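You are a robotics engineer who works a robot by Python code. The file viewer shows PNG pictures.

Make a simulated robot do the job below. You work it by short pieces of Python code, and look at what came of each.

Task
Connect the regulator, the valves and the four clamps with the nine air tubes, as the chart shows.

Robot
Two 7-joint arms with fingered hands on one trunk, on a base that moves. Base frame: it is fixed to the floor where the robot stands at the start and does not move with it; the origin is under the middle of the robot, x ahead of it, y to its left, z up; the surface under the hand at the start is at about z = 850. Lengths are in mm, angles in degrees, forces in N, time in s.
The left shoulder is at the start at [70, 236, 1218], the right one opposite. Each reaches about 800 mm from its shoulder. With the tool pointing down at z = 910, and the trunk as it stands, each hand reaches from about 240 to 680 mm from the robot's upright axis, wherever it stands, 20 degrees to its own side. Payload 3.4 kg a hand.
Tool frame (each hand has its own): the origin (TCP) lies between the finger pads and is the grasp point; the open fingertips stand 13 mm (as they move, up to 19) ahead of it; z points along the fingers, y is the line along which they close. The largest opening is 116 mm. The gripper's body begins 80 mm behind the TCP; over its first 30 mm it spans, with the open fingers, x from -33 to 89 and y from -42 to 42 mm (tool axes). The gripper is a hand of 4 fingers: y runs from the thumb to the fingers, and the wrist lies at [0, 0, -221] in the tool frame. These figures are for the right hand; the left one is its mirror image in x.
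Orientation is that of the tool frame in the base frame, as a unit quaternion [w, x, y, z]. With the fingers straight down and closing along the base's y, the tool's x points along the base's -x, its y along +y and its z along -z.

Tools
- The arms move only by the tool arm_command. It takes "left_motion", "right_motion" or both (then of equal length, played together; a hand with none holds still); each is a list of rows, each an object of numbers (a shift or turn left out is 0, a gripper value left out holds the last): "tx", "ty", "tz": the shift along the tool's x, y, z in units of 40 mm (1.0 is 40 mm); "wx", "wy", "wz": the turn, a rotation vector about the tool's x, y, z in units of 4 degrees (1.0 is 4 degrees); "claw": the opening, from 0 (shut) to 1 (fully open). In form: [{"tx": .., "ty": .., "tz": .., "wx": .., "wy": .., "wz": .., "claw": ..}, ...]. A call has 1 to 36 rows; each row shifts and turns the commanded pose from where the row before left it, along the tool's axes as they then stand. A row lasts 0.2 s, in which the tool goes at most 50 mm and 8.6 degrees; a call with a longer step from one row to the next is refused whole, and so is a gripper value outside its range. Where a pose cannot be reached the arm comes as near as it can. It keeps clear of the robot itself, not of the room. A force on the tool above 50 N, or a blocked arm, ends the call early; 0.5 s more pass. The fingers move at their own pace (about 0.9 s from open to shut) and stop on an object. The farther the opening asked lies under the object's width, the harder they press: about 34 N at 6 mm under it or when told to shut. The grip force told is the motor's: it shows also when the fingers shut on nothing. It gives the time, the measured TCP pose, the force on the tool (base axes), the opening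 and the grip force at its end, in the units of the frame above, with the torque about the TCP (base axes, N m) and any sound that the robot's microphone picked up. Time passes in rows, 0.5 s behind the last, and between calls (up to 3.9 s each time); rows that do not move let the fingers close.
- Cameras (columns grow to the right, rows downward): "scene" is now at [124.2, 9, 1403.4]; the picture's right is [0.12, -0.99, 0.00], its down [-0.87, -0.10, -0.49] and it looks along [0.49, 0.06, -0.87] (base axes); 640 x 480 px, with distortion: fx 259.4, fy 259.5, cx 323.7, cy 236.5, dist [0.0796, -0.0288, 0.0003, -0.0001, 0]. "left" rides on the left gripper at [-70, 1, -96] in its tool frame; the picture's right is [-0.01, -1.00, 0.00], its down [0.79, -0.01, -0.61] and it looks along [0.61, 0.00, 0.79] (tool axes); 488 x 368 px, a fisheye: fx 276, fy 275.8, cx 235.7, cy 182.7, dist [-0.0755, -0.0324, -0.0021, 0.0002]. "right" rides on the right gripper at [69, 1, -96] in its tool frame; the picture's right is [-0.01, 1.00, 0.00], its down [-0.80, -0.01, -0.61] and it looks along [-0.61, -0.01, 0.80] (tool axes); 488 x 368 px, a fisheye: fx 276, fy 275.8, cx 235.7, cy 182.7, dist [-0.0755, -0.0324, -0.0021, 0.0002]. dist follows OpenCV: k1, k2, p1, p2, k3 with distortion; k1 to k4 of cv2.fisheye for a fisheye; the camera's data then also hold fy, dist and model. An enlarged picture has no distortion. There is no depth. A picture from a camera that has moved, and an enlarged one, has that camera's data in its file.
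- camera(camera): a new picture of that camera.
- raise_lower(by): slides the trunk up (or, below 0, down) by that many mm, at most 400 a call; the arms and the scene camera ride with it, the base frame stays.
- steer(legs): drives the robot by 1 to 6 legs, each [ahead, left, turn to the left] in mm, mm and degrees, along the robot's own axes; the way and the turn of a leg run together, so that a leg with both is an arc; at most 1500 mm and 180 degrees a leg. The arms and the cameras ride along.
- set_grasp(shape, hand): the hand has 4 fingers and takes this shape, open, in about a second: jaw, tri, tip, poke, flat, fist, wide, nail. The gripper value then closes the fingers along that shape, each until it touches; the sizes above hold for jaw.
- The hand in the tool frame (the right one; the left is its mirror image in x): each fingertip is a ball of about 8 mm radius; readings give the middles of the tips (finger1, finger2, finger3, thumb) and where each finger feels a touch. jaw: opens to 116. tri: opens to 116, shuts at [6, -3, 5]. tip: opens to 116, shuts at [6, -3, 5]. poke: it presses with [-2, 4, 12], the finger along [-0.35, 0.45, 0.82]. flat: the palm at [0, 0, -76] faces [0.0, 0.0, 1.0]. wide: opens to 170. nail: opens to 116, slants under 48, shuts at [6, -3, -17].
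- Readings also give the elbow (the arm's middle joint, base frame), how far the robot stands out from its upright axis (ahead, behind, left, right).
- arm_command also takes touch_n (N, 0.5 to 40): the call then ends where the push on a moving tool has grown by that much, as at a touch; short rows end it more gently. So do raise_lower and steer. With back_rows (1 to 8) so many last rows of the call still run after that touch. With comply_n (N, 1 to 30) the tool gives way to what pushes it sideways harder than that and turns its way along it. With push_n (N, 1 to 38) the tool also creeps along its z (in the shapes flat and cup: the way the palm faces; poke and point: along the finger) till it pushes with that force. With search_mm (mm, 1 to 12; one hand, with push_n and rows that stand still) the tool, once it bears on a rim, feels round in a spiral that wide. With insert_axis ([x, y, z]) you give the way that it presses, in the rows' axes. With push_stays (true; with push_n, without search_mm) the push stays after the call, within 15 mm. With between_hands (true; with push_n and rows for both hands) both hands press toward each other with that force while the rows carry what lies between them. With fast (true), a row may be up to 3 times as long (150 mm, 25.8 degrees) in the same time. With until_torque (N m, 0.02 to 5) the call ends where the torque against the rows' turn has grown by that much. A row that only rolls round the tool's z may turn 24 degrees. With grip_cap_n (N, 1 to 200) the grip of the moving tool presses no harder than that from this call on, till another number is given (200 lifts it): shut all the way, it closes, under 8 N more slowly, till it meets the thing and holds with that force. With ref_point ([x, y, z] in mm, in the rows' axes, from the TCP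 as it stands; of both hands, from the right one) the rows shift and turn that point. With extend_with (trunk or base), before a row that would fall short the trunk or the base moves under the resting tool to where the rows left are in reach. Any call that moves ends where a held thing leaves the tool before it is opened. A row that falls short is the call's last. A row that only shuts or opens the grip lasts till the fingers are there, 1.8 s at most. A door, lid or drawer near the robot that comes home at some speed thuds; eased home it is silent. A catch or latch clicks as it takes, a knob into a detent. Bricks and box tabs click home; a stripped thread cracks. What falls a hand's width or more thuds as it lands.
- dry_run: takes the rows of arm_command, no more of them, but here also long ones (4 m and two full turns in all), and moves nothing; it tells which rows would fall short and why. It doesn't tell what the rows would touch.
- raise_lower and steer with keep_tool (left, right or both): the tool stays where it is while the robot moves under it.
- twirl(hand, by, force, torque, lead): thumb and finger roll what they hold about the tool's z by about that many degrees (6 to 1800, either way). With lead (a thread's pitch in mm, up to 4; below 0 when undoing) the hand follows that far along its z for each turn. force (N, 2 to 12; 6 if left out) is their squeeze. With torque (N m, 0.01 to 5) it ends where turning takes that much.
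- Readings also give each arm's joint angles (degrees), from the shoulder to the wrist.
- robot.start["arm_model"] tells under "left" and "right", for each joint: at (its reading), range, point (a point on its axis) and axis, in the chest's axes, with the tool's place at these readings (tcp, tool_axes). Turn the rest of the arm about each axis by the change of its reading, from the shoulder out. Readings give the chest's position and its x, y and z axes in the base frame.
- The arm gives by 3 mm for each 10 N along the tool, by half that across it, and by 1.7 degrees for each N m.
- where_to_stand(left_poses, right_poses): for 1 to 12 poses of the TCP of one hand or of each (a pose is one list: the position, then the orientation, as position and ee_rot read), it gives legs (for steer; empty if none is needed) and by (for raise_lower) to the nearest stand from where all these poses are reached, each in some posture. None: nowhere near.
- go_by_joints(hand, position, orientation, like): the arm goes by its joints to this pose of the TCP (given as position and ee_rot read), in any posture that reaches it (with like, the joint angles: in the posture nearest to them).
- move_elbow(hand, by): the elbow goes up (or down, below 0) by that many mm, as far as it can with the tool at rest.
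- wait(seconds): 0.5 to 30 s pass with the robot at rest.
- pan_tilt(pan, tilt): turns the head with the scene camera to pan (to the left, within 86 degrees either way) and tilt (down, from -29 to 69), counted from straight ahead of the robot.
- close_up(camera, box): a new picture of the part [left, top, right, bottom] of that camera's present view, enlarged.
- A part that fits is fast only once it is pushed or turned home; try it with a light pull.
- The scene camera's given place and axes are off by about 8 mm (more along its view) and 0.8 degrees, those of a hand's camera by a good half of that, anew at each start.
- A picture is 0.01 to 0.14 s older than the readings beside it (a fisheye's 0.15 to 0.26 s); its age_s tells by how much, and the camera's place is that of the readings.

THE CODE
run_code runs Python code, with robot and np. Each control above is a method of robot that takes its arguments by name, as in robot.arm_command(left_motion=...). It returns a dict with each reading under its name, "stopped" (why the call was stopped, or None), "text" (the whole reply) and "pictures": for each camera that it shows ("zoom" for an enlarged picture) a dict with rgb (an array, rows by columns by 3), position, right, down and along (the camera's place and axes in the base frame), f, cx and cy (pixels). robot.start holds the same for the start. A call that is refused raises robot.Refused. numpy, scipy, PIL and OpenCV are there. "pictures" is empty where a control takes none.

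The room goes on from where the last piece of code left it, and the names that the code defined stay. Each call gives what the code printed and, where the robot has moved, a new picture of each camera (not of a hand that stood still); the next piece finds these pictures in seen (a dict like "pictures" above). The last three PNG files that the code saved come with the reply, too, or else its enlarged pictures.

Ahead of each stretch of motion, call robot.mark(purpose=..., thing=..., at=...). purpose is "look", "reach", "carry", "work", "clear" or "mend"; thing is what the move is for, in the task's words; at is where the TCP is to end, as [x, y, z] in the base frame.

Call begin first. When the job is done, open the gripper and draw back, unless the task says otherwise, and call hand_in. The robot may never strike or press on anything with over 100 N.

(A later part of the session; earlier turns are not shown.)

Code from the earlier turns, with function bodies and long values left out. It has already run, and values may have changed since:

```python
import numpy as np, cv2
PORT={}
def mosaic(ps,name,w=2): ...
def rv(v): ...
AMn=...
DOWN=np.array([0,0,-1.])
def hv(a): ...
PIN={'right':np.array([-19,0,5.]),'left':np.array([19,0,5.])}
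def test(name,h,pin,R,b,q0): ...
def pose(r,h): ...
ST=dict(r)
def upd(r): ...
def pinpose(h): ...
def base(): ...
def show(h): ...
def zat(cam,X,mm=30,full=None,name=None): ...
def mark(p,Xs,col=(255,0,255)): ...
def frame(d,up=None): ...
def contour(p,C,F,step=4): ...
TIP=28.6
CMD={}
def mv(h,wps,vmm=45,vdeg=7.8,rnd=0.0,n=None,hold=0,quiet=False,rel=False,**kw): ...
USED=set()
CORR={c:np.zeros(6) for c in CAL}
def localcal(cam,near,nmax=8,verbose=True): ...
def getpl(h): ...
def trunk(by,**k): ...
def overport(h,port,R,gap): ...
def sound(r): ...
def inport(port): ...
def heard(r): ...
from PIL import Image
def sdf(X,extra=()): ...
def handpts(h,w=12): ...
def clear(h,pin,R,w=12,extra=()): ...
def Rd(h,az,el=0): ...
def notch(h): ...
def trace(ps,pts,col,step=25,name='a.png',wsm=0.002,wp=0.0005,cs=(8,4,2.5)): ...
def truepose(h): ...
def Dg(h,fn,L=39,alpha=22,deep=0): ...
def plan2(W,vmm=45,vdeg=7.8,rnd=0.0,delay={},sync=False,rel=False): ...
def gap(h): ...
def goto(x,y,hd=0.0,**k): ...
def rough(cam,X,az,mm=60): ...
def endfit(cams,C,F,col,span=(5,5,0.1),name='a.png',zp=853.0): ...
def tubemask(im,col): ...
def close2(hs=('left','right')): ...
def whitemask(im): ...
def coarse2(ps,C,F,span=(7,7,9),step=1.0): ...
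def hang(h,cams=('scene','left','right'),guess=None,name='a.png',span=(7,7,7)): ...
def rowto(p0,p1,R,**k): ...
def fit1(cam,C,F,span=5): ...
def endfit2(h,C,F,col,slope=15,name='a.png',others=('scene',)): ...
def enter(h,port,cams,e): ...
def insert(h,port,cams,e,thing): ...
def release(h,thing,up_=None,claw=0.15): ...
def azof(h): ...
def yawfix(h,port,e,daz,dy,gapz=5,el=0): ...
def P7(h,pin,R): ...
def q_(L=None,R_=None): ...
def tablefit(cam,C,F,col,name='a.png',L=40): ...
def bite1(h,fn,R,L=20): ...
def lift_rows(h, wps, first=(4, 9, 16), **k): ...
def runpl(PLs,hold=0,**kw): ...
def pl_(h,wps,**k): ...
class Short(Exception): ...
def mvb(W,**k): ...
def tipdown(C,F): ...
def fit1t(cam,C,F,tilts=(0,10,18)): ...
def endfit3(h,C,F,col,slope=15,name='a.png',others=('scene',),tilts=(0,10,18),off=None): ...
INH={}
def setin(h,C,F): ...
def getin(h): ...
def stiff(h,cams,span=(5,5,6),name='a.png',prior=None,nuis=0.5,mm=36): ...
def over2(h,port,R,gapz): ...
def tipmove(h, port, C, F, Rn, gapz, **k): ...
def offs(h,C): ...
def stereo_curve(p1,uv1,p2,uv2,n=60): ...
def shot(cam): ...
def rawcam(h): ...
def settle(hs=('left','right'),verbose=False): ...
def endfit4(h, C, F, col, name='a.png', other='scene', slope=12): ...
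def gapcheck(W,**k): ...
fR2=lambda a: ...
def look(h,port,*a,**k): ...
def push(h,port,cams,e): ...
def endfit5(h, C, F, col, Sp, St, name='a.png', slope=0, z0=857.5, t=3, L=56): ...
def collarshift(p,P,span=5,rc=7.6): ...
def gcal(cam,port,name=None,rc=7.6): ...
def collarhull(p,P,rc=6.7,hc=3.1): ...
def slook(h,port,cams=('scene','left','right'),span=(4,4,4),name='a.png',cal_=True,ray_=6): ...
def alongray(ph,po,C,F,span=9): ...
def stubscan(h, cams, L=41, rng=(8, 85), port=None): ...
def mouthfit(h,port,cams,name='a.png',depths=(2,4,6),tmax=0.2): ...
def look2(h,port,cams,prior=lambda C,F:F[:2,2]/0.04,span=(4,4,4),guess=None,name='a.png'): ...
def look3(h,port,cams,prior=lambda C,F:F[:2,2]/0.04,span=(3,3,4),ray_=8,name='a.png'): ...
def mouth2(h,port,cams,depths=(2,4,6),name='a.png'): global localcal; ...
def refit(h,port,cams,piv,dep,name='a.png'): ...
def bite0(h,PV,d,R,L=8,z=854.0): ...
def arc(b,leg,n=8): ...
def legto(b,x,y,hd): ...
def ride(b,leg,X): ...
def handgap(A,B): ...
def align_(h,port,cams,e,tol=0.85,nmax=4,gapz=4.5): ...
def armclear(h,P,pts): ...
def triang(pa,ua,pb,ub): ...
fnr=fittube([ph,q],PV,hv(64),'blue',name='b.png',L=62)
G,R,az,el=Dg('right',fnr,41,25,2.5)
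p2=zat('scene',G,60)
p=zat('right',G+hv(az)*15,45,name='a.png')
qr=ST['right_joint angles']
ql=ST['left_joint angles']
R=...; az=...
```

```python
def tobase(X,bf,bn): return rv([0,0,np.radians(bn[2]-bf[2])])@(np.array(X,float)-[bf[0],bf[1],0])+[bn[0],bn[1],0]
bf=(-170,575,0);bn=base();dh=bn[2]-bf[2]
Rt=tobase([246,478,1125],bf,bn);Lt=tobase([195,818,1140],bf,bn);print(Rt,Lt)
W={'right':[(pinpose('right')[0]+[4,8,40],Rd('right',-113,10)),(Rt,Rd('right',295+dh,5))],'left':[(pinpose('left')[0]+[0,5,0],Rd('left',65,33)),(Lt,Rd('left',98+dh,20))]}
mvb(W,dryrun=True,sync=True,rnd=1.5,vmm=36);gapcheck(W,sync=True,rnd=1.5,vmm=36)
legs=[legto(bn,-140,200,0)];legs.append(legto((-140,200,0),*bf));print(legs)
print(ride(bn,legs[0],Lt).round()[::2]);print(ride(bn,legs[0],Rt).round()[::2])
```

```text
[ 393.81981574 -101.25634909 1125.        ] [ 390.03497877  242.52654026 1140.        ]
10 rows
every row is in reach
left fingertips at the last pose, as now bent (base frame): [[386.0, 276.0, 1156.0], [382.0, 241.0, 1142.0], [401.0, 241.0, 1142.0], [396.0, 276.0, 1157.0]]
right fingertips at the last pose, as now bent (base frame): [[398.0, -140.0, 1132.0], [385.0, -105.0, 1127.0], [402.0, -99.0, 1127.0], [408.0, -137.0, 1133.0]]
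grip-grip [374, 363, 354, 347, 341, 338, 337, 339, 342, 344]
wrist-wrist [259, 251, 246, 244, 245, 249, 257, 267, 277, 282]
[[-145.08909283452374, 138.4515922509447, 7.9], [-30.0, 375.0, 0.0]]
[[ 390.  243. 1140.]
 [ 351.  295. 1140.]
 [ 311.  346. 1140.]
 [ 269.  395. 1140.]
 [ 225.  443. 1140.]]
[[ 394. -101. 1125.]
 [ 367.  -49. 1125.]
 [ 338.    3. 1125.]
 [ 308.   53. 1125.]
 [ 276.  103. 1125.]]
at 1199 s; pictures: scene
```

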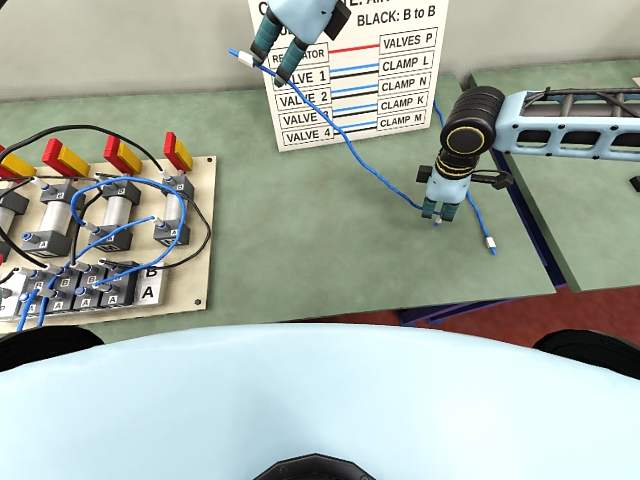

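```python
robot.mark(purpose='carry',thing='blue air tube to valve 3 port A',at=[250,470,1000])
r=mvb(W,sync=True,rnd=1.5,vmm=36)
if gap('left')>15.5 and gap('right')>15.5:
    r=upd(robot.steer(legs=legs));settle()
    for k in CMD: CMD[k]=pose(ST,k)
    print(base(),gap('left'),gap('right'),r.get('heard'));show('left');show('right')
```

```text
right pinch [ 394.3 -101.7 1126.3] z [ 0.023 -0.084 -0.996] F [-0.7, 0.1, 0.1] w 0.1 gf 12.3 q [119.4, 35.4, -98.3, 105.7, 111.8, -96.0, -136.2] elbow [222.8, -352.4, 1334.2]
  err [ 0.4 -0.4  1.3] gap 17.8
left pinch [ 390.7  242.2 1139.8] z [ 0.002  0.344 -0.939] F [1.0, 0.1, -0.2] w 0.1 gf 12.1 q [140.3, 51.3, -117.0, 120.6, -64.9, 106.9, 68.2] elbow [255.0, 456.5, 1359.2]
  err [ 0.8 -0.4 -0.2] gap 18.3
(-166.8, 575.0, 0.5, 1218.7) 19.3 17.8 None
left pinch [ 192.1  815.4 1138.6] z [-0.048  0.341 -0.939] F [0.0, 0.1, 0.2] w 0.1 gf 11.6 q [140.3, 51.5, -117.0, 120.8, -64.9, 106.9, 68.2] elbow [31.1, 1009.7, 1358.8]
right pinch [ 246.5  476.1 1126.7] z [ 0.032 -0.082 -0.996] F [0.3, 0.8, 0.7] w 0.1 gf 11.6 q [119.5, 35.6, -98.2, 105.8, 111.8, -96.1, -136.2] elbow [110.8, 202.5, 1335.5]
at 1211 s; pictures: scene, right, left
```

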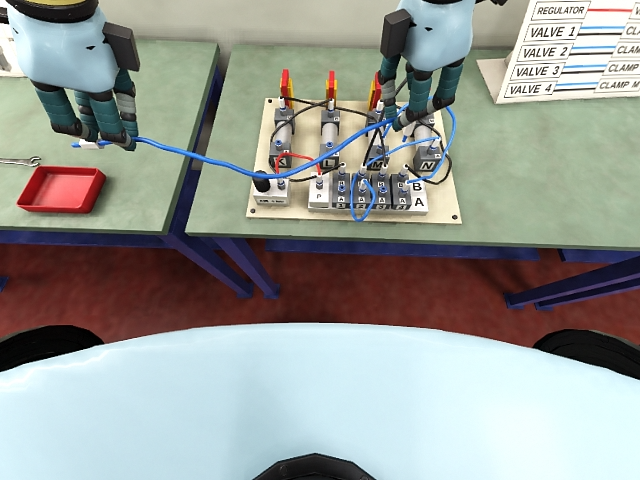

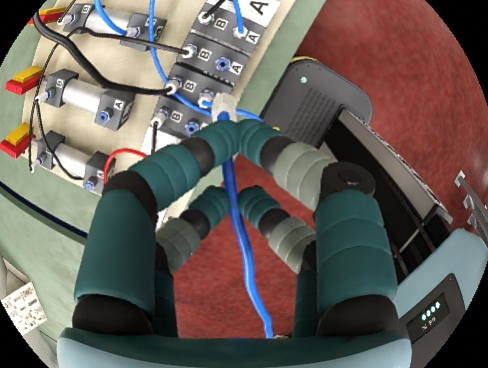

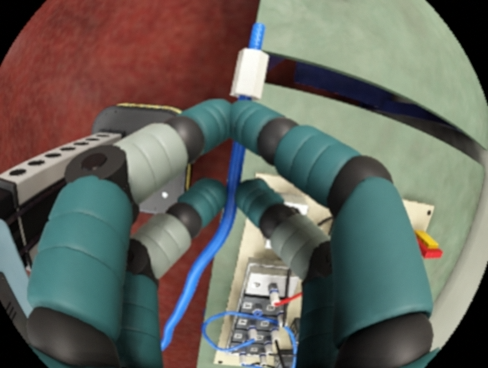

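```python
h='right'
g=stubscan(h,('scene','right'),rng=(0,70));C,F=hang(h,('scene','right'),guess=g,span=(5,5,5));print(offs(h,C),ST['right_fingertips'])
p=zat('scene',PORT['3A']+[30,20,60],170,name='b.png')
```

```text
stub angle 24.0 score 0.65
plug [ 266.79  443.03 1098.37] d [ 0.005 -0.003 -1.   ] az -33.3 pts [136, 49] inl 0.97 nuis [[0.4, 0.2], [-0.3, 0.3]]
pivot in hand [18.1 -4.5 26.6]
[-6.01672168 -1.90979155] [[19.3, 7.2, 6.4], [-19.8, 8.8, 6.6], [-19.2, -9.0, 6.7], [19.0, -3.6, 5.0]]
at 1217 s; pictures: a.png, b.png
```

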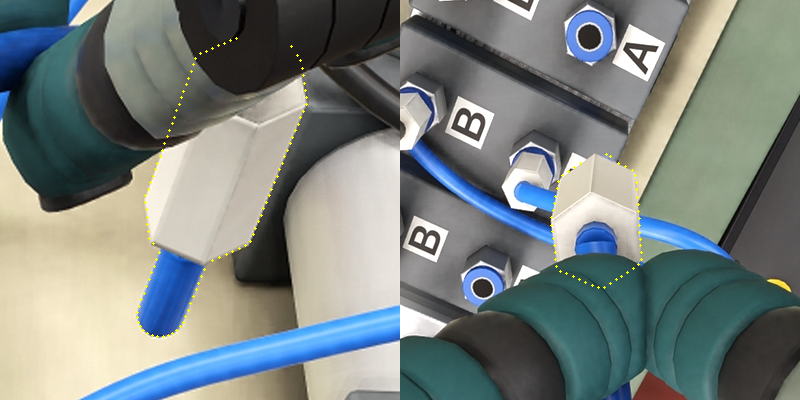

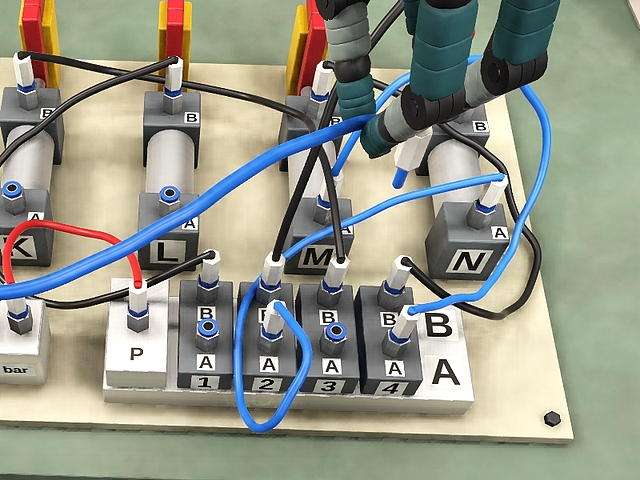

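```python
settle()
for k in CMD: CMD[k]=pose(ST,k)
R=Rd('right',308,-10);X=overport('right','3A',R,12);print(X)
W={'right':[(X+[0,0,30],R),(X,R)],'left':[(np.array([205,815,1020.]),Rd('left',92,15))]}
robot.mark(purpose='carry',thing='blue air tube to valve 3 port A',at=(X-R@PIN['right']).tolist())
gapcheck(W,sync=True)
r=mvb(W,sync=True,vmm=30,rnd=1,hold=3)
g=stubscan(h,('scene','right'),rng=(0,60),port='3A');C,F,e=look(h,'3A',('scene','right'),guess=g);print(offs(h,C))
```

```text
[ 249.73257445  466.79536607 1004.71607216]
grip-grip [344, 346, 348, 351, 351, 351]
wrist-wrist [291, 313, 335, 356, 361, 362]
right pinch [ 249.5  466.8 1004.5] z [-0.104  0.137 -0.985] F [0.5, -1.0, -1.3] w 0.1 gf 11.8 q [101.5, 44.4, -102.0, 107.1, 105.7, -79.8, -157.9] elbow [117.8, 164.9, 1257.6]
  err [-0.2  0.1 -0.2] gap 17.8
left pinch [ 205.7  816.2 1023.5] z [-0.01   0.258 -0.966] F [0.0, 0.8, -0.5] w 0.1 gf 12.4 q [128.1, 56.7, -124.9, 127.4, -81.4, 90.3, 65.5] elbow [46.1, 1027.4, 1312.3]
  err [0.7 1.2 3.5] gap 19.3
stub angle 21.0 score 0.83
plug [273.69 443.33 967.03] d [ 0.004 -0.008 -1.   ] az -62.5 pts [53, 91] inl 0.96 nuis [[0.1, 0.0], [-0.1, 0.0]]
tip-port [-0.09 -0.12 12.06] pivot in hand [17.6 -3.6 26.4] notch [19.   1.8  5.8]
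[-1.35541586 -7.11260952]
at 1225 s; pictures: scene, right, left, a.png
```

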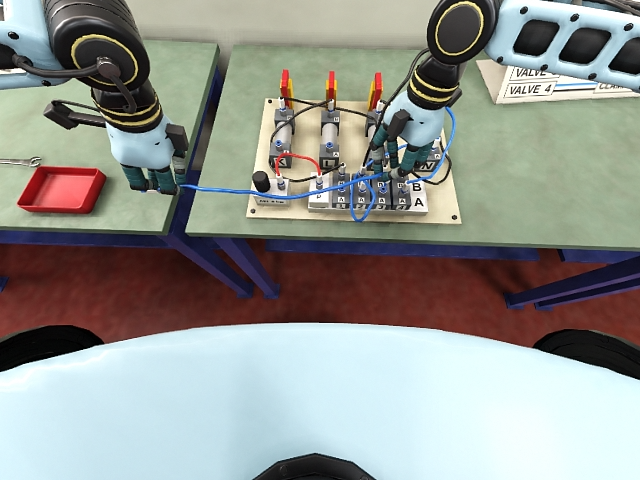

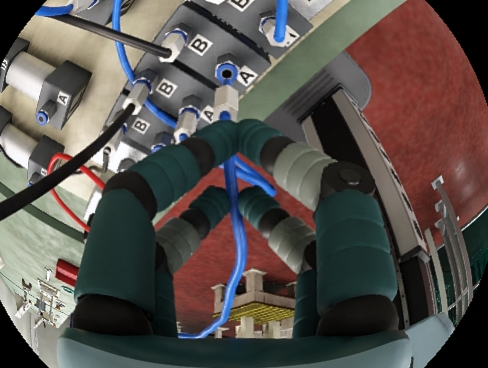

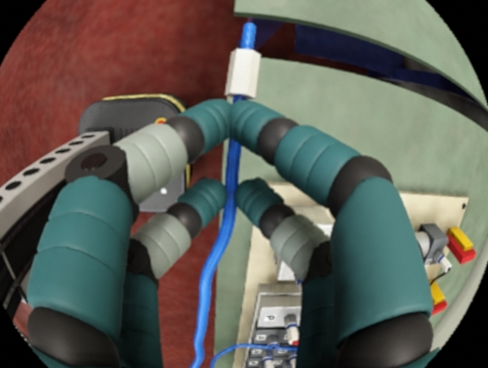

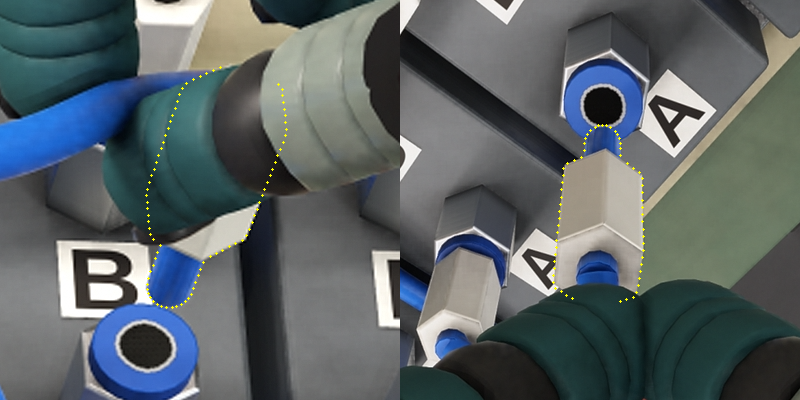

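```python
robot.mark(purpose='work',thing='blue air tube into valve 3 port A',at=(pose(ST,h)[0]-[0,0,42]).tolist())
R=Rd('right',308,-5)@rv([np.radians(-12),0,0]);X=overport('right','3A',R,5)
r=mvb({h:[(X,R)]},rel=True,hold=3,vdeg=5)
C,F,e=look(h,'3A',('scene','right'),span=(4,4,4));print(offs(h,C))
```

```text
right pinch [251.5 470.3 994.9] z [-0.219 -0.062 -0.974] F [0.7, 0.1, -1.0] w 0.1 gf 12.0 q [101.1, 32.2, -104.0, 95.9, 108.0, -90.3, -157.4] elbow [145.2, 215.8, 1264.3]
  err [-0.9 -0.5  0. ] gap 17.8
plug [275.61 442.48 956.9 ] d [ 0.003 -0.001 -1.   ] az -10.0 pts [74, 40] inl 0.92 nuis [[0.2, 0.1], [-0.2, 0.1]]
tip-port [ 1.8  -0.76  1.93] pivot in hand [19.6 -5.9 29.1] notch [19.   1.8  5.8]
[-1.04105543 -2.86445454]
at 1229 s; pictures: scene, right, a.png
```

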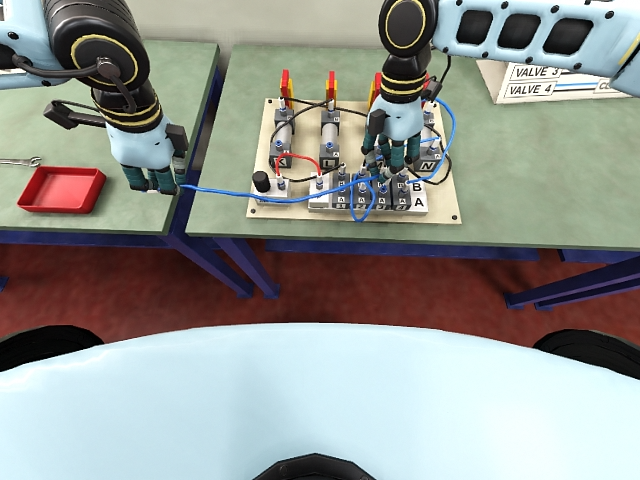

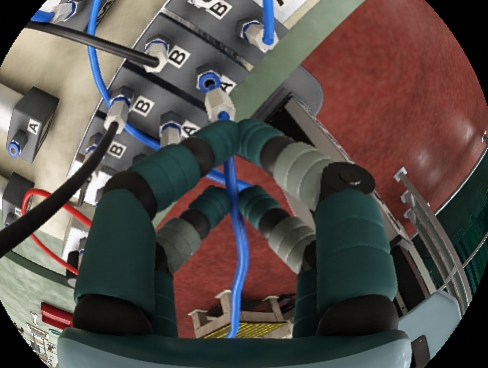

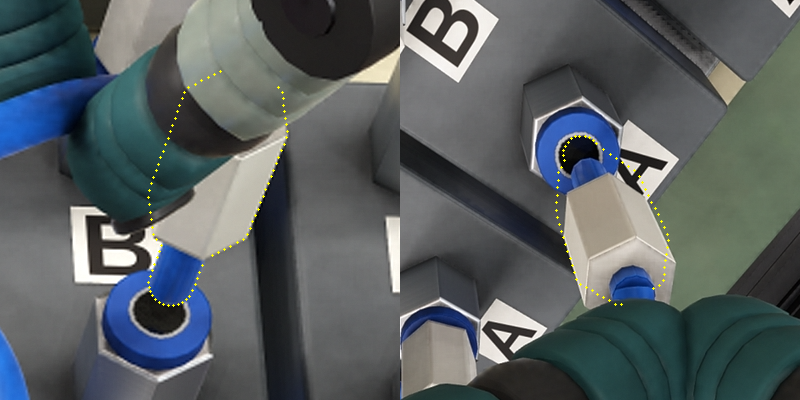

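```python
g=(PORT['3A']+[0,0,TIP+5.5],frame(DOWN))
C,F,e=look(h,'3A',('scene','right'),guess=g,span=(2,2,2));print(offs(h,C))
```

```text
plug [275.63 442.46 956.92] d [ 0.005  0.    -1.   ] az 5.2 pts [75, 40] inl 0.87 nuis [[0.2, 0.1], [-0.2, 0.1]]
tip-port [ 1.87 -0.75  1.95] pivot in hand [19.7 -5.8 29.1] notch [19.   1.8  5.8]
[-1.05167986 -2.80488409]
at 1232 s; pictures: a.png
```

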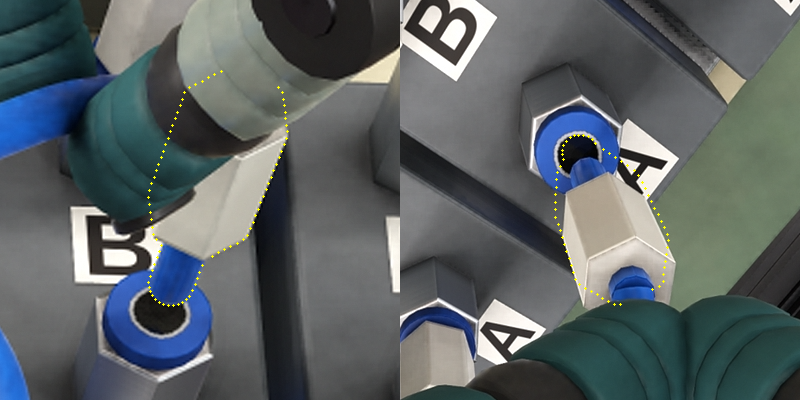

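```python
ps_=zat('scene',C+F[:,2]*10,32);ph=zat('right',C+F[:,2]*10,32)
u=(ps_['position']-C);u/=np.linalg.norm(u);ims=[]
for t in(2,3.5,5):
    im=ph['rgb'].copy()
    for q in contour(ph,C+u*t,F,6)[:,3:5]: cv2.circle(im,(int(round(q[0])),int(round(q[1]))),1,(255,255,0),-1)
    ims.append(im);print(t,(C+u*t+F[:,2]*TIP-PORT['3A']).round(2))
mosaic(ims,'a.png',3)
```

```text
2 [ 0.72 -0.29  3.52]
3.5 [-0.15  0.06  4.69]
5 [-1.02  0.4   5.86]
at 1234 s; pictures: a.png
```

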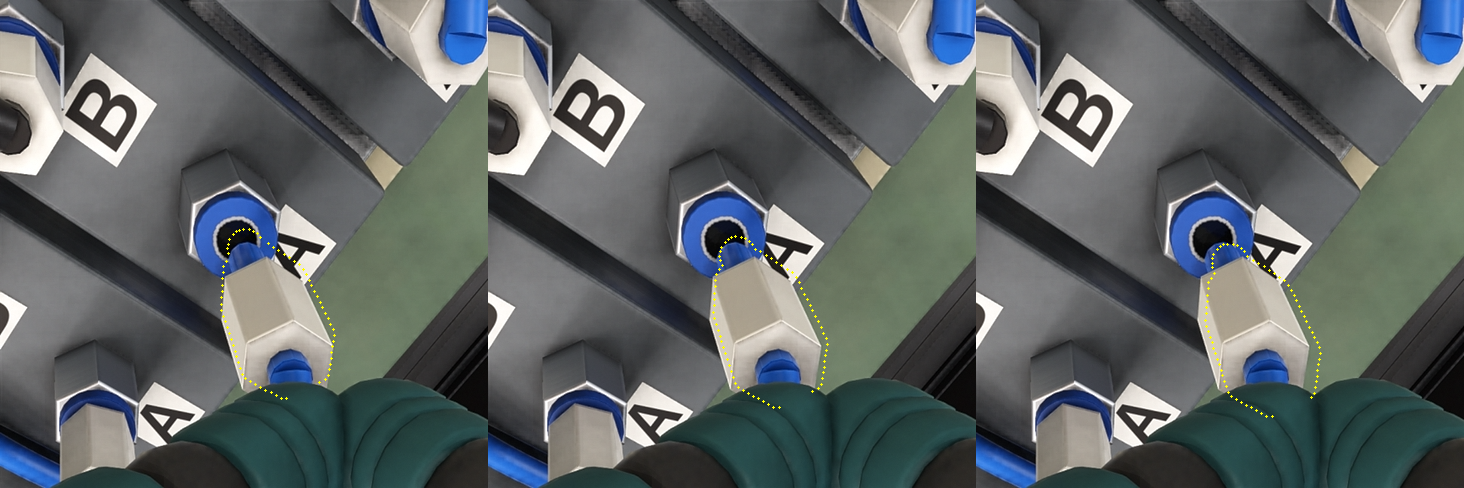

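```python
print(CORR['right'].round(2))
gcal('right','3A',rc=6.7);print(CORR['right'].round(2))
ph=zat('right',PORT['3A']+[0,0,16],32);th=np.linspace(0,2*np.pi,24);ring=PORT['3A']+6.7*np.c_[np.cos(th),np.sin(th),0*th]
Image.fromarray(mark(ph,np.vstack([ring,PORT['3A']]))).save('b.png')
g=(C+u*3.3,frame(DOWN));C,F,e=look(h,'3A',('scene','right'),guess=g,span=(1,1,1),cal_=False);print(offs(h,C))
```

```text
[-0.05  0.5   0.03 -0.73 -0.01 -0.88]
right collar shift px [-10.  -7.] score 0.55 [ 0.8  0.5  0.3 -0.9  1.3  0.4]
[ 0.78  0.47  0.25 -0.91  1.3   0.41]
plug [273.11 443.44 960.64] d [-0.007 -0.003 -1.   ] az -157.5 pts [71, 86] inl 0.98 nuis [[0.1, 0.0], [-0.1, 0.1]]
tip-port [-0.99  0.14  5.67] pivot in hand [17.1 -3.9 26. ] notch [19.   1.8  5.8]
[ 1.47230482 -3.78922777]
at 1237 s; pictures: b.png, a.png
```

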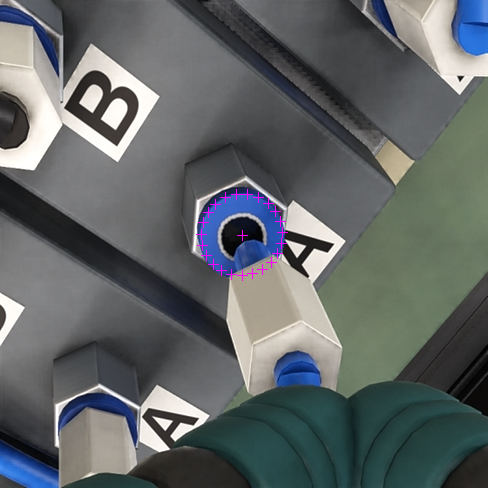

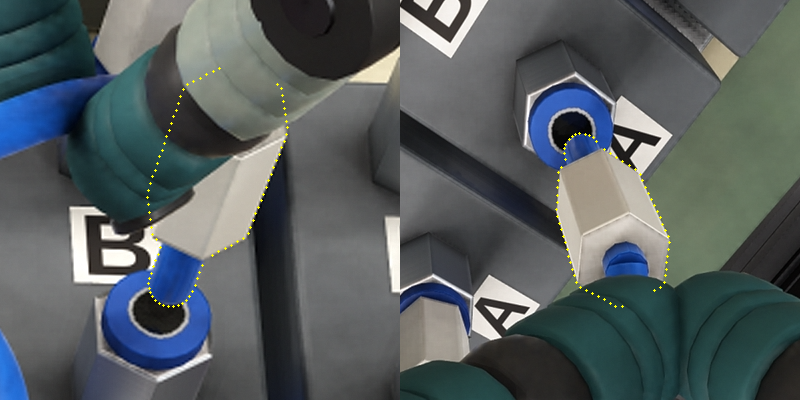

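```python
def look4(h,port,**k):
    settle((h,));localcal('scene',PORT[port],5,False);gcal(h,port,rc=6.7)
    return look(h,port,('scene',h),cal_=False,**k)
p_,R=pinpose(h);mv(h,[(p_-[e[0]*0.8,e[1]*0.8,1.2],R)],n=1,hold=2,rel=True,quiet=True)
C,F,e=look4(h,'3A',span=(2,2,2));print(offs(h,C))
```

```text
right collar shift px [-24.   2.] score 0.51 [ 1.9 -0.2  0.1  0.3  3.1  1.2]
plug [274.48 443.43 959.63] d [-0.004 -0.002 -1.   ] az -155.1 pts [77, 87] inl 0.97 nuis [[0.2, 0.1], [-0.2, 0.1]]
tip-port [0.47 0.16 4.66] pivot in hand [17.6 -2.5 27.5] notch [19.   1.8  5.8]
[ 2.42206763 -2.48072262]
at 1242 s; pictures: scene, a.png
```

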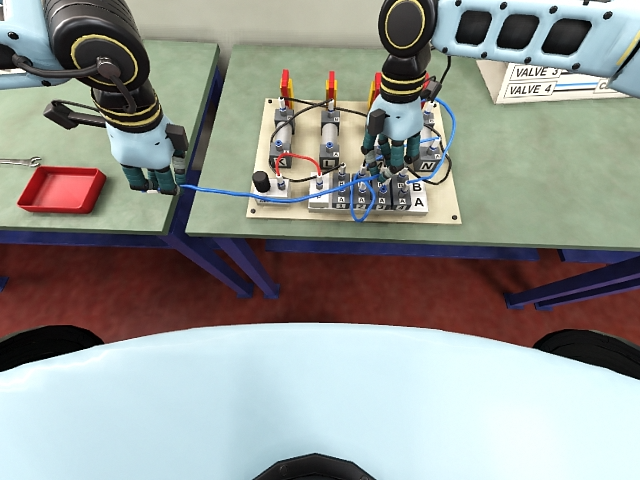

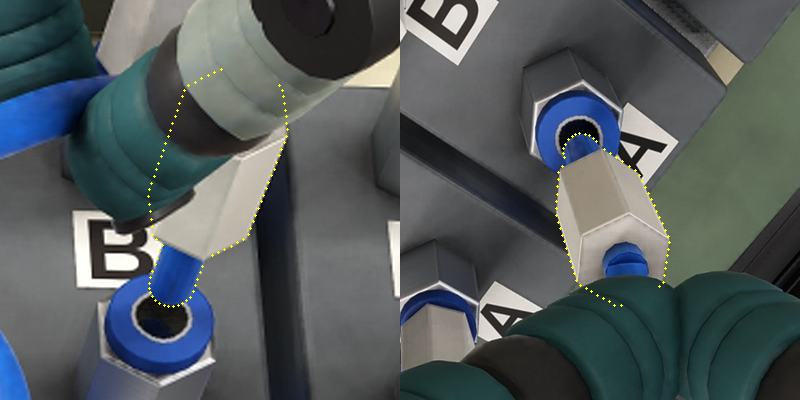

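```python
r=trunk(-(e[2]+6.5),touch_n=8);print(r[h+'_ft_force'])
C,F,e=mouthfit(h,'3A',('scene','right'));print(offs(h,C-14*F[:,2]),ST.get('right_touch'))
```

```text
[-0.9, -0.5, 0.2]
plug [276.04 441.96 951.56] d [-0.069  0.062 -0.996] az 137.8 pts [82, 80] inl 0.9 nuis [[0.6, 0.3], [-0.7, 0.3]]
tip-port [ 0.18  0.51 -3.28] pivot-port [ 3.1 -2.1 39.1] pivot in hand [21.  -2.1 22.8] notch [19.   1.8  5.8]
[-0.40213563  0.12365967] [None, None, [-16.1, -2.3, 9.5], None]
at 1247 s; pictures: scene, right, left, a.png
```

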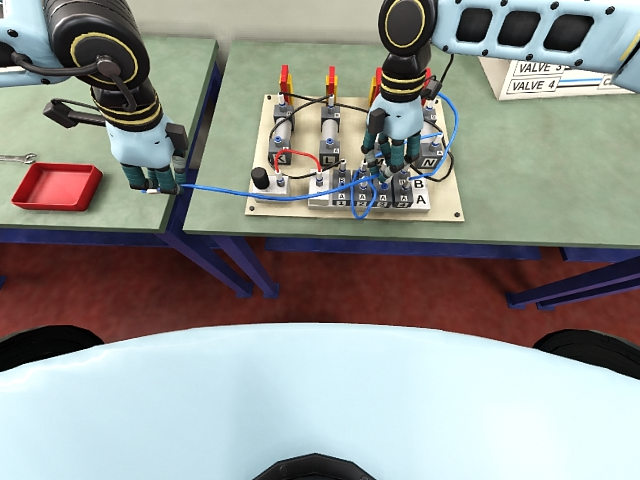

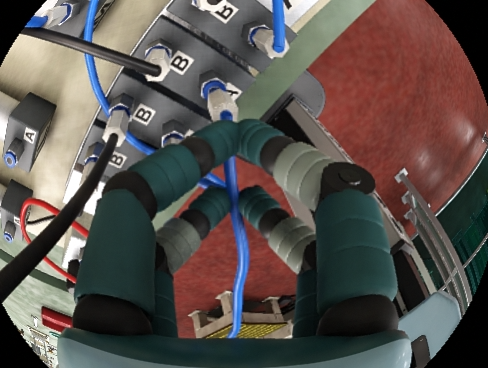

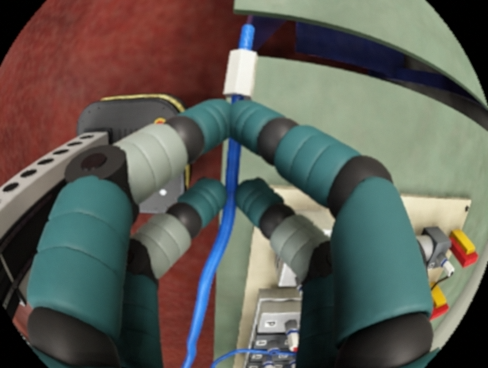

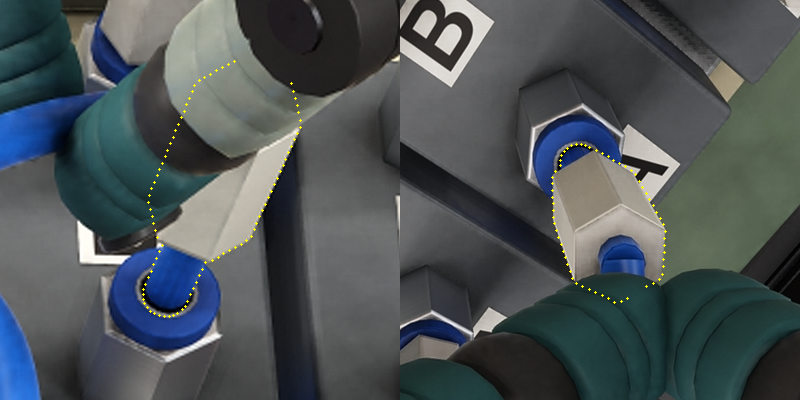

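```python
p0,R0=pose(ST,h);seat=np.array([21.5,1.0,13.0]);tgt=PORT['3A']+[0,0,39.2];D=tgt-(p0+R0@seat);print(D)
p_,R=pinpose(h);mv(h,[(p_+D*[1,1,0.8],R)],n=2,hold=2,rel=True,quiet=True,touch_n=6)
C,F,e=mouthfit(h,'3A',('scene','right'));print(offs(h,C-14*F[:,2]),ST.get('right_touch'),ST['right_ft_force'],ST['right_fingertips'])
```

```text
[ -3.25738025   3.8533677  -10.03220083]
plug [275.17 443.26 951.4 ] d [-0.033  0.01  -0.999] az 163.1 pts [64, 78] inl 0.92 nuis [[0.5, 0.2], [-0.6, 0.3]]
tip-port [ 0.33  0.32 -3.55] pivot-port [ 1.7 -0.1 39. ] pivot in hand [23.  -1.3 14.7] notch [19.   1.8  5.8]
[-2.91852733  1.69469588] [None, None, [-16.1, -2.3, 9.5], None] [0.0, -0.6, 0.8] [[19.3, 7.2, 6.4], [-19.8, 8.8, 6.6], [-19.2, -9.0, 6.7], [18.8, -3.5, 5.2]]
at 1251 s; pictures: scene, right, a.png
```

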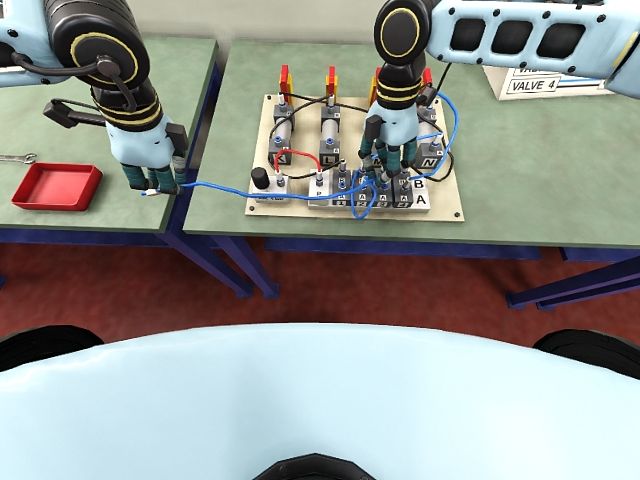

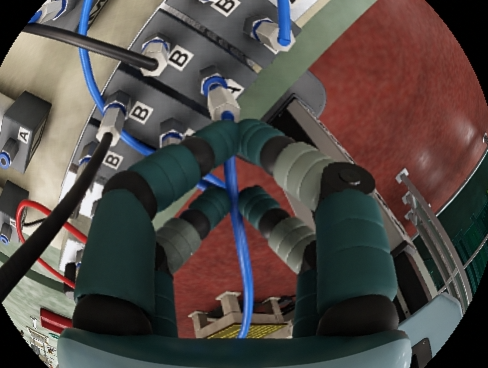

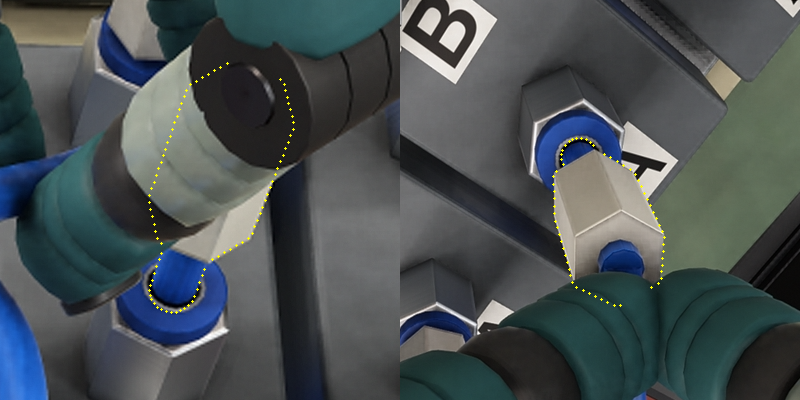

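```python
s,e=push(h,'3A',('scene','right'),e)
```

```text
pushed 23.1 heard snap [0.6, -0.4, 17.7] [[19.5, 7.3, 5.7], [-19.8, 8.8, 6.6], [-19.2, -9.0, 6.7], [19.2, -1.2, 3.5]]
plug [275.68 443.03 936.78] d [-0.082  0.05  -0.995] az 148.7 pts [24, 60] inl 0.82 nuis [[0.1, 0.0], [-0.1, 0.0]]
tip-port [ -0.57   1.24 -18.06] pivot in hand [23.6 -0.2 12.7] notch [19.4  3.   4.6]
at 1257 s; pictures: scene, right, left, c.png
```

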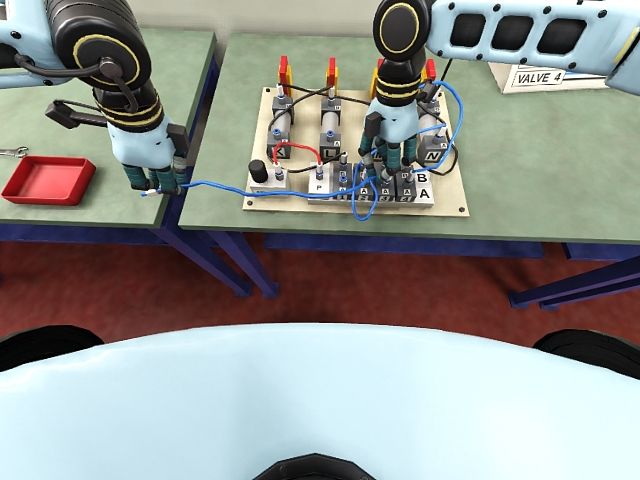

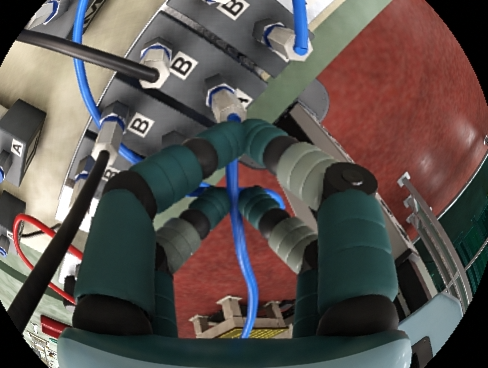

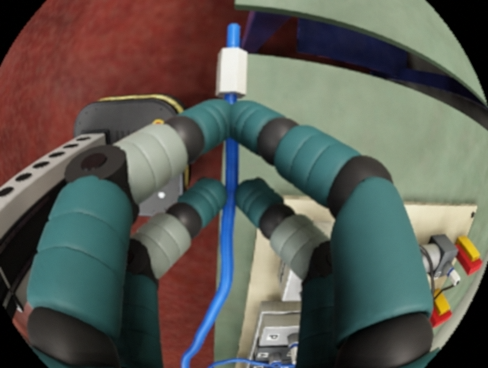

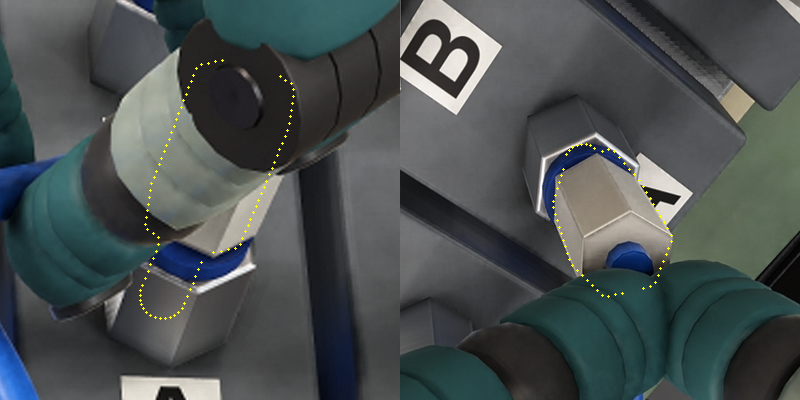

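```python
USED.add('3A');release(h,'blue air tube at valve 3 port A',up_=1228-base()[3]);settle()
for k in CMD: CMD[k]=pose(ST,k)
for k in CORR: CORR[k]=np.zeros(6)
al=np.radians(12);dl=np.array([-np.cos(al),0,np.sin(al)]);INH['left']=(PIN['left']+[0,0,-2]+dl*54.5,frame(dl))
C,F=stiff('left',('scene','left'),span=(7,7,9));print(gap('left'))
```

```text
plug [ 208.59  869.28 1023.08] d [-0.1    0.993 -0.064] az 95.8 pts [66, 56] inl 0.74 nuis [[-0.3, 0.3], [0.3, 0.3]]
pivot in hand [-18.5  -6.2  23. ] alpha 18.6 side 3.6
19.3
at 1261 s; pictures: scene, right, left, a.png
```

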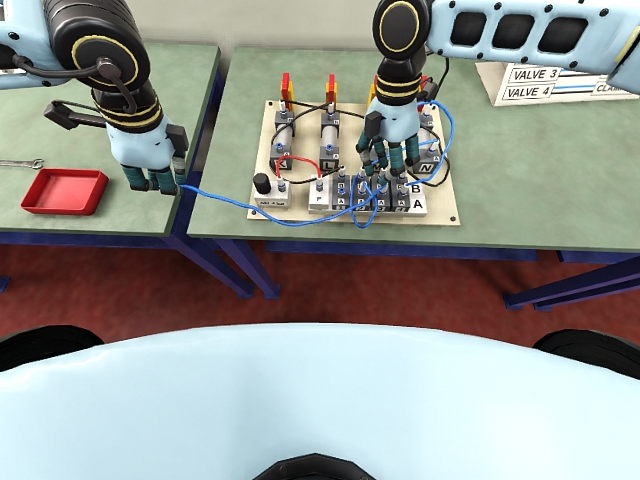

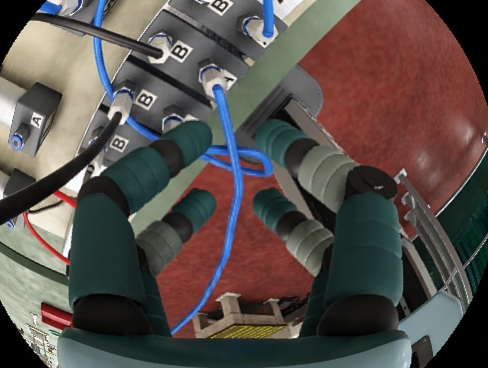

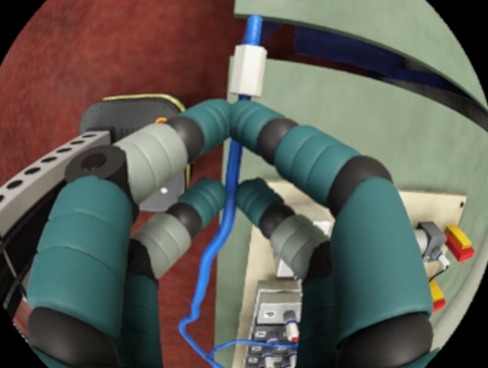

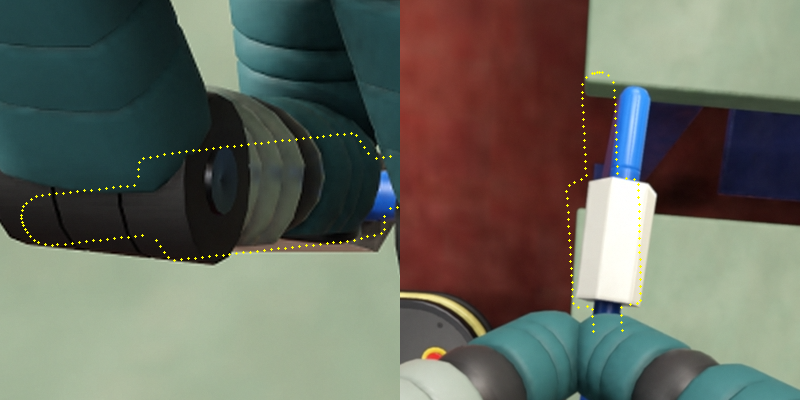

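```python
dl=np.array([-np.cos(al),-0.12,np.sin(al)]);dl/=np.linalg.norm(dl);INH['left']=(PIN['left']+[0,0,-1]+dl*54.5,frame(dl))
C0,F0=getin('left');pin,R=pinpose('left')
C,F=stiff('left',('left',),span=(5,5,5),prior=lambda C,F:np.r_[np.linalg.norm(C-14*F[:,2]-pin)-40.5,(F[:,2]-F0[:,2])@R[:,2]/0.05],nuis=0.05)
print(INH['left'][0],INH['left'][1][:,2])
```

```text
plug [ 211.24  869.19 1019.35] d [ 0.09   0.983 -0.158] az 84.8 pts [116] inl 0.95 nuis [[0.0, -0.0]]
pivot in hand [-17.9  -6.2  25.4] alpha 24.1 side -7.3
[-30.5824891   -8.01767566  31.04197072] [-0.90547934 -0.1276253   0.40474554]
at 1263 s; pictures: a.png
```

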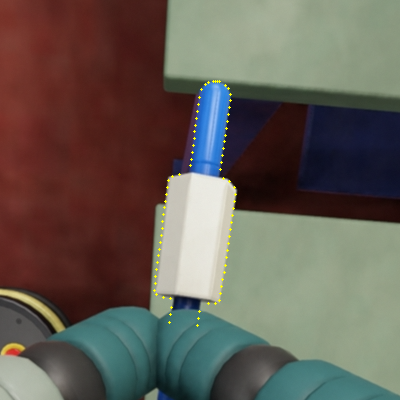

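```python
h='left';ql=ST['left_joint angles']
for az in(65,75,85,95):
    R=Rd(h,az,-70);X=over2(h,'KA',R,22);test(f'az{az}',h,X,R,base(),ql);print(X.round(),clear(h,X-[0,0,45],R))
R=Rd(h,80,-70);X=over2(h,'KA',R,24)
W={'left':[(np.array([265,770,1095.]),Rd(h,88,-12)),(X+[-25,15,45],Rd(h,82,-58)),(X,R)],'right':[(pinpose('right')[0]+[-3,-5,50],Rd('right',303,-3)),(np.array([245,270,1130.]),Rd('right',255,5))]}
mvb(W,dryrun=True,rnd=1.2)
```

```text
az65           e=0.101 [  79   20 -100   24  -16  103  -22] elbow [ 165.  830. 1164.] wrist [ 458.  888. 1101.]
Traceback (most recent call last):
  File "code335", line 3, in <module>
    R=Rd(h,az,-70);X=over2(h,'KA',R,22);test(f'az{az}',h,X,R,base(),ql);print(X.round(),clear(h,X-[0,0,45],R))
                                                                                        ~~~~~^^^^^^^^^^^^^^^^
  File "code96", line 36, in clear
    P,r=handpts(h,w);X=pin+(P-PIN[h])@R.T;o,d=sdf(X,extra);return (o-r).min(),(d-r).min()
                                              ~~~^^^^^^^^^
  File "code96", line 19, in sdf
    q=np.abs((X-c)@Rp)-hs;o.append(np.linalg.norm(np.maximum(q,0),axis=1)+np.minimum(q.max(1),0))
      ~~~~~~~~~~~~~~~~^~~
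ValueError: operands could not be broadcast together with shapes (50,) (3,)
at 1263 s; pictures: none, as the robot has not moved
```

```python
import types
used={}
for n,f in list(globals().items()):
    if isinstance(f,types.FunctionType) and f.__module__ in(None,'__main__',sdf.__module__):
        for v in f.__code__.co_names:
            if v in globals() and not isinstance(globals()[v],(types.FunctionType,types.ModuleType,type)): used.setdefault(v,[]).append(n)
print({k:v[:3] for k,v in used.items()})
```

```text
{'T': ['camR', 'ray', 'ik'], 'robot': ['zoom', 'dry', 'mv'], 'OB': ['add'], 'AMn': ['fk', 'ik', 'swivel'], 'r_': ['ik', 'bundle', 'fitplug'], 'DOWN': ['Rpick', 'Rins', 'inspose'], 'UP': ['Rpick', 'frame', 'Dgrasp'], 'SG': ['Rpick', 'Rins', 'setinh'], 'PIN': ['test', 'pinpose', 'plan'], 'ST': ['upd', 'pinpose', 'base'], 'CAL': ['cal', 'bundle', '_cal0'], 'CORR': ['cal', 'localcal', 'truepose'], 'SZ': ['zat'], 'OBS': ['addobs', 'bundle'], 'VIEW': ['survey'], 'PORT': ['survey', 'bundle', 'inspose'], 'LM': ['bundle'], 'x': ['bundle', 'fitplug', 'localcal'], 'MT': ['contour'], 'MS': ['contour'], 'MR': ['contour'], 'INH': ['setinh', 'getinh', 'delta'], 'TIP': ['measure', 'inspose', 'overport'], 'ZS': ['ontable', 'rough'], 'CMD': ['_start', '_after', 'pl_'], 'USED': ['localcal', 'sdf', 'insert'], 'PL': ['setpl', 'getpl', 'hang'], 'L': ['trace'], 'BOX': ['sdf'], 'Rp': ['sdf'], 'full': ['stereo_curve'], 'MOUNT': ['settle'], 'P0': ['fR2'], 'd': ['fR2']}
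at 1263 s; pictures: none, as the robot has not moved
```

```python
v=PORT['KA']-PORT['NA'];ang=np.arctan2(v[1],v[0])-np.pi/2;print(np.degrees(ang));Rp=rv([0,0,ang])
for az in(65,75,85,95):
    R=Rd(h,az,-70);X=over2(h,'KA',R,22);test(f'az{az}',h,X,R,base(),ql);print(X.round(),clear(h,X-[0,0,45],R))
R=Rd(h,82,-70);X=over2(h,'KA',R,24)
W={'left':[(np.array([265,770,1095.]),Rd(h,88,-12)),(X+[-25,15,45],Rd(h,84,-58)),(X,R)],'right':[(pinpose('right')[0]+[-3,-5,50],Rd('right',303,-3)),(np.array([245,270,1130.]),Rd('right',255,5))]}
mvb(W,dryrun=True,rnd=1.2)
```

```text
-1.36267077308005
az65           e=0.101 [  79   20 -100   24  -16  103  -22] elbow [ 165.  830. 1164.] wrist [ 458.  888. 1101.]
[ 389.  690. 1034.] (np.float64(20.55868988477296), np.float64(69.83863495237597))
az75           e=0.000 [  80   28 -101   36  -13   91  -18] elbow [ 148.  915. 1178.] wrist [ 441.  902. 1095.]
[ 388.  688. 1034.] (np.float64(20.558689884772924), np.float64(69.83863495237597))
az85           e=0.000 [  81   41 -101   60  -13   72  -13] elbow [ 118.  971. 1187.] wrist [ 402.  907. 1095.]
[ 386.  686. 1034.] (np.float64(20.558689884772885), np.float64(69.83863495237597))
az95           e=0.000 [  80   50 -100   76  -14   56   -9] elbow [  90. 1005. 1191.] wrist [ 362.  905. 1095.]
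[ 385.  684. 1034.] (np.float64(20.558689884772896), np.float64(69.83863495237597))
13 rows
every row is in reach
left fingertips at the last pose, as now bent (base frame): [[385.0, 704.0, 1002.0], [379.0, 691.0, 1037.0], [396.0, 688.0, 1037.0], [395.0, 704.0, 1002.0]]
right fingertips at the last pose, as now bent (base frame): [[218.0, 237.0, 1137.0], [228.0, 274.0, 1134.0], [261.0, 265.0, 1134.0], [251.0, 228.0, 1137.0]]
at 1265 s; pictures: scene
```

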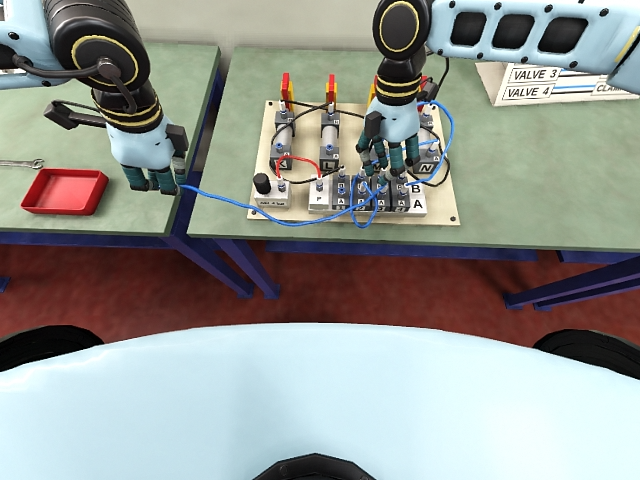

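```python
robot.mark(purpose='carry',thing='blue air tube to clamp K port A',at=(X-R@PIN[h]).tolist())
r=mvb(W,rnd=1.2,vmm=40,vdeg=7,hold=1)
p=zat('scene',PORT['KA']+[0,0,55],75);p2=zat('left',PORT['KA']+[0,0,45],60);mosaic([cv2.resize(q['rgb'],(488,488)) for q in(p,p2)],'a.png',2)
```

```text
left pinch [ 386.4  685.8 1037.6] z [-0.138 -0.93  -0.342] F [0.1, 0.4, 0.2] w 0.1 gf 11.9 q [80.2, 38.4, -98.2, 53.8, -15.4, 78.0, -12.9] elbow [129.0, 958.6, 1180.4]
  err [-0.2 -1.3  1.9] gap 19.3
right pinch [ 245.1  269.9 1129.4] z [-0.024 -0.087 -0.996] F [0.3, 0.7, 0.3] w 16.3 gf 0.0 q [123.7, 69.6, -103.4, 111.5, 104.7, -106.9, -123.0] elbow [6.2, 91.5, 1286.8]
  err [ 0.1 -0.1 -0.5] gap 33.8
at 1270 s; pictures: scene, right, left, a.png
```

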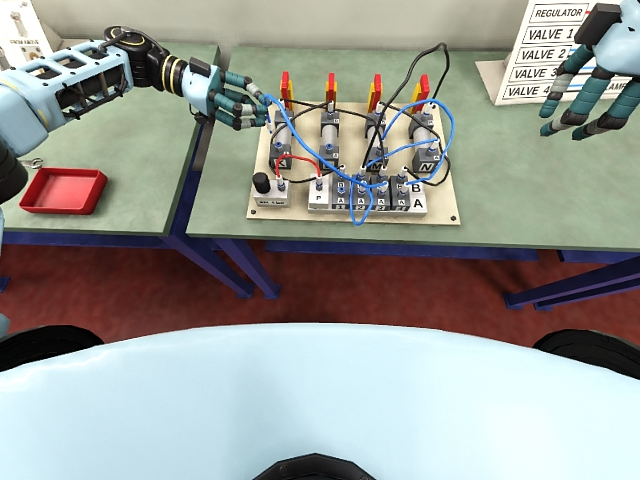

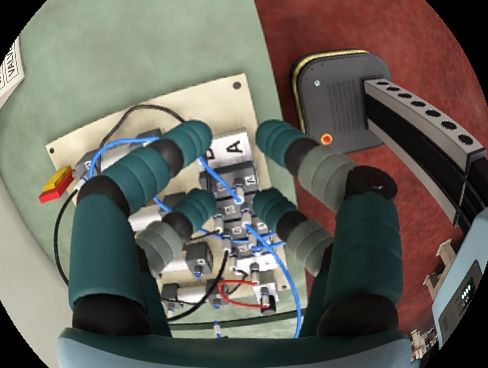

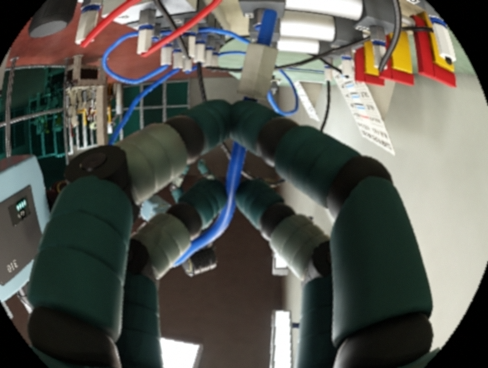

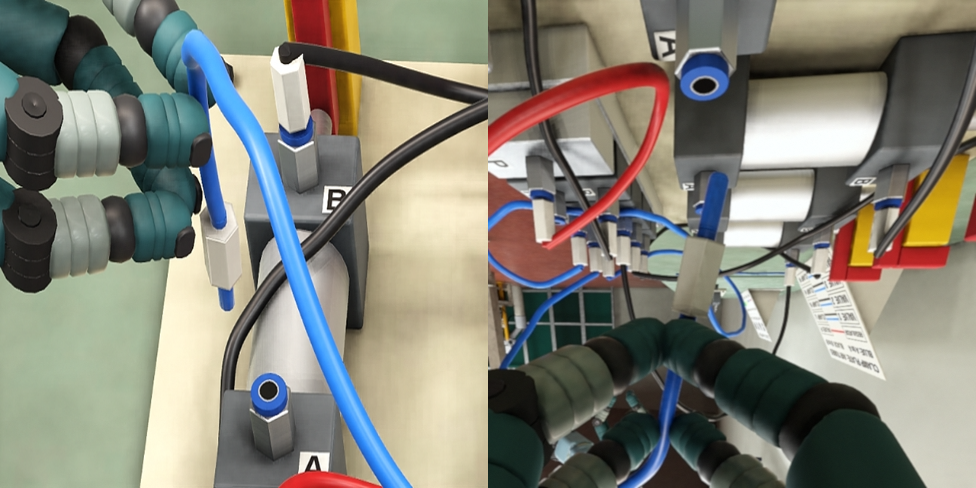

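```python
al=np.radians(17);dl=np.array([-np.cos(al),-0.2,np.sin(al)]);dl/=np.linalg.norm(dl);INH['left']=(PIN['left']+[0,-1,-1]+dl*54.5,frame(dl))
C,F,e=slook(h,'KA',cams=('scene','left'),span=(6,6,6),ray_=12)
```

```text
left port not in view
tip-port [ 5.06  7.99 24.82] dir [ 0.181 -0.089 -0.98 ] tilt 11.6 axis at mouth [9.64 5.73] | pivot in hand [-21.7  -7.9  15.6] alpha 23.7
at 1272 s; pictures: a.png
```

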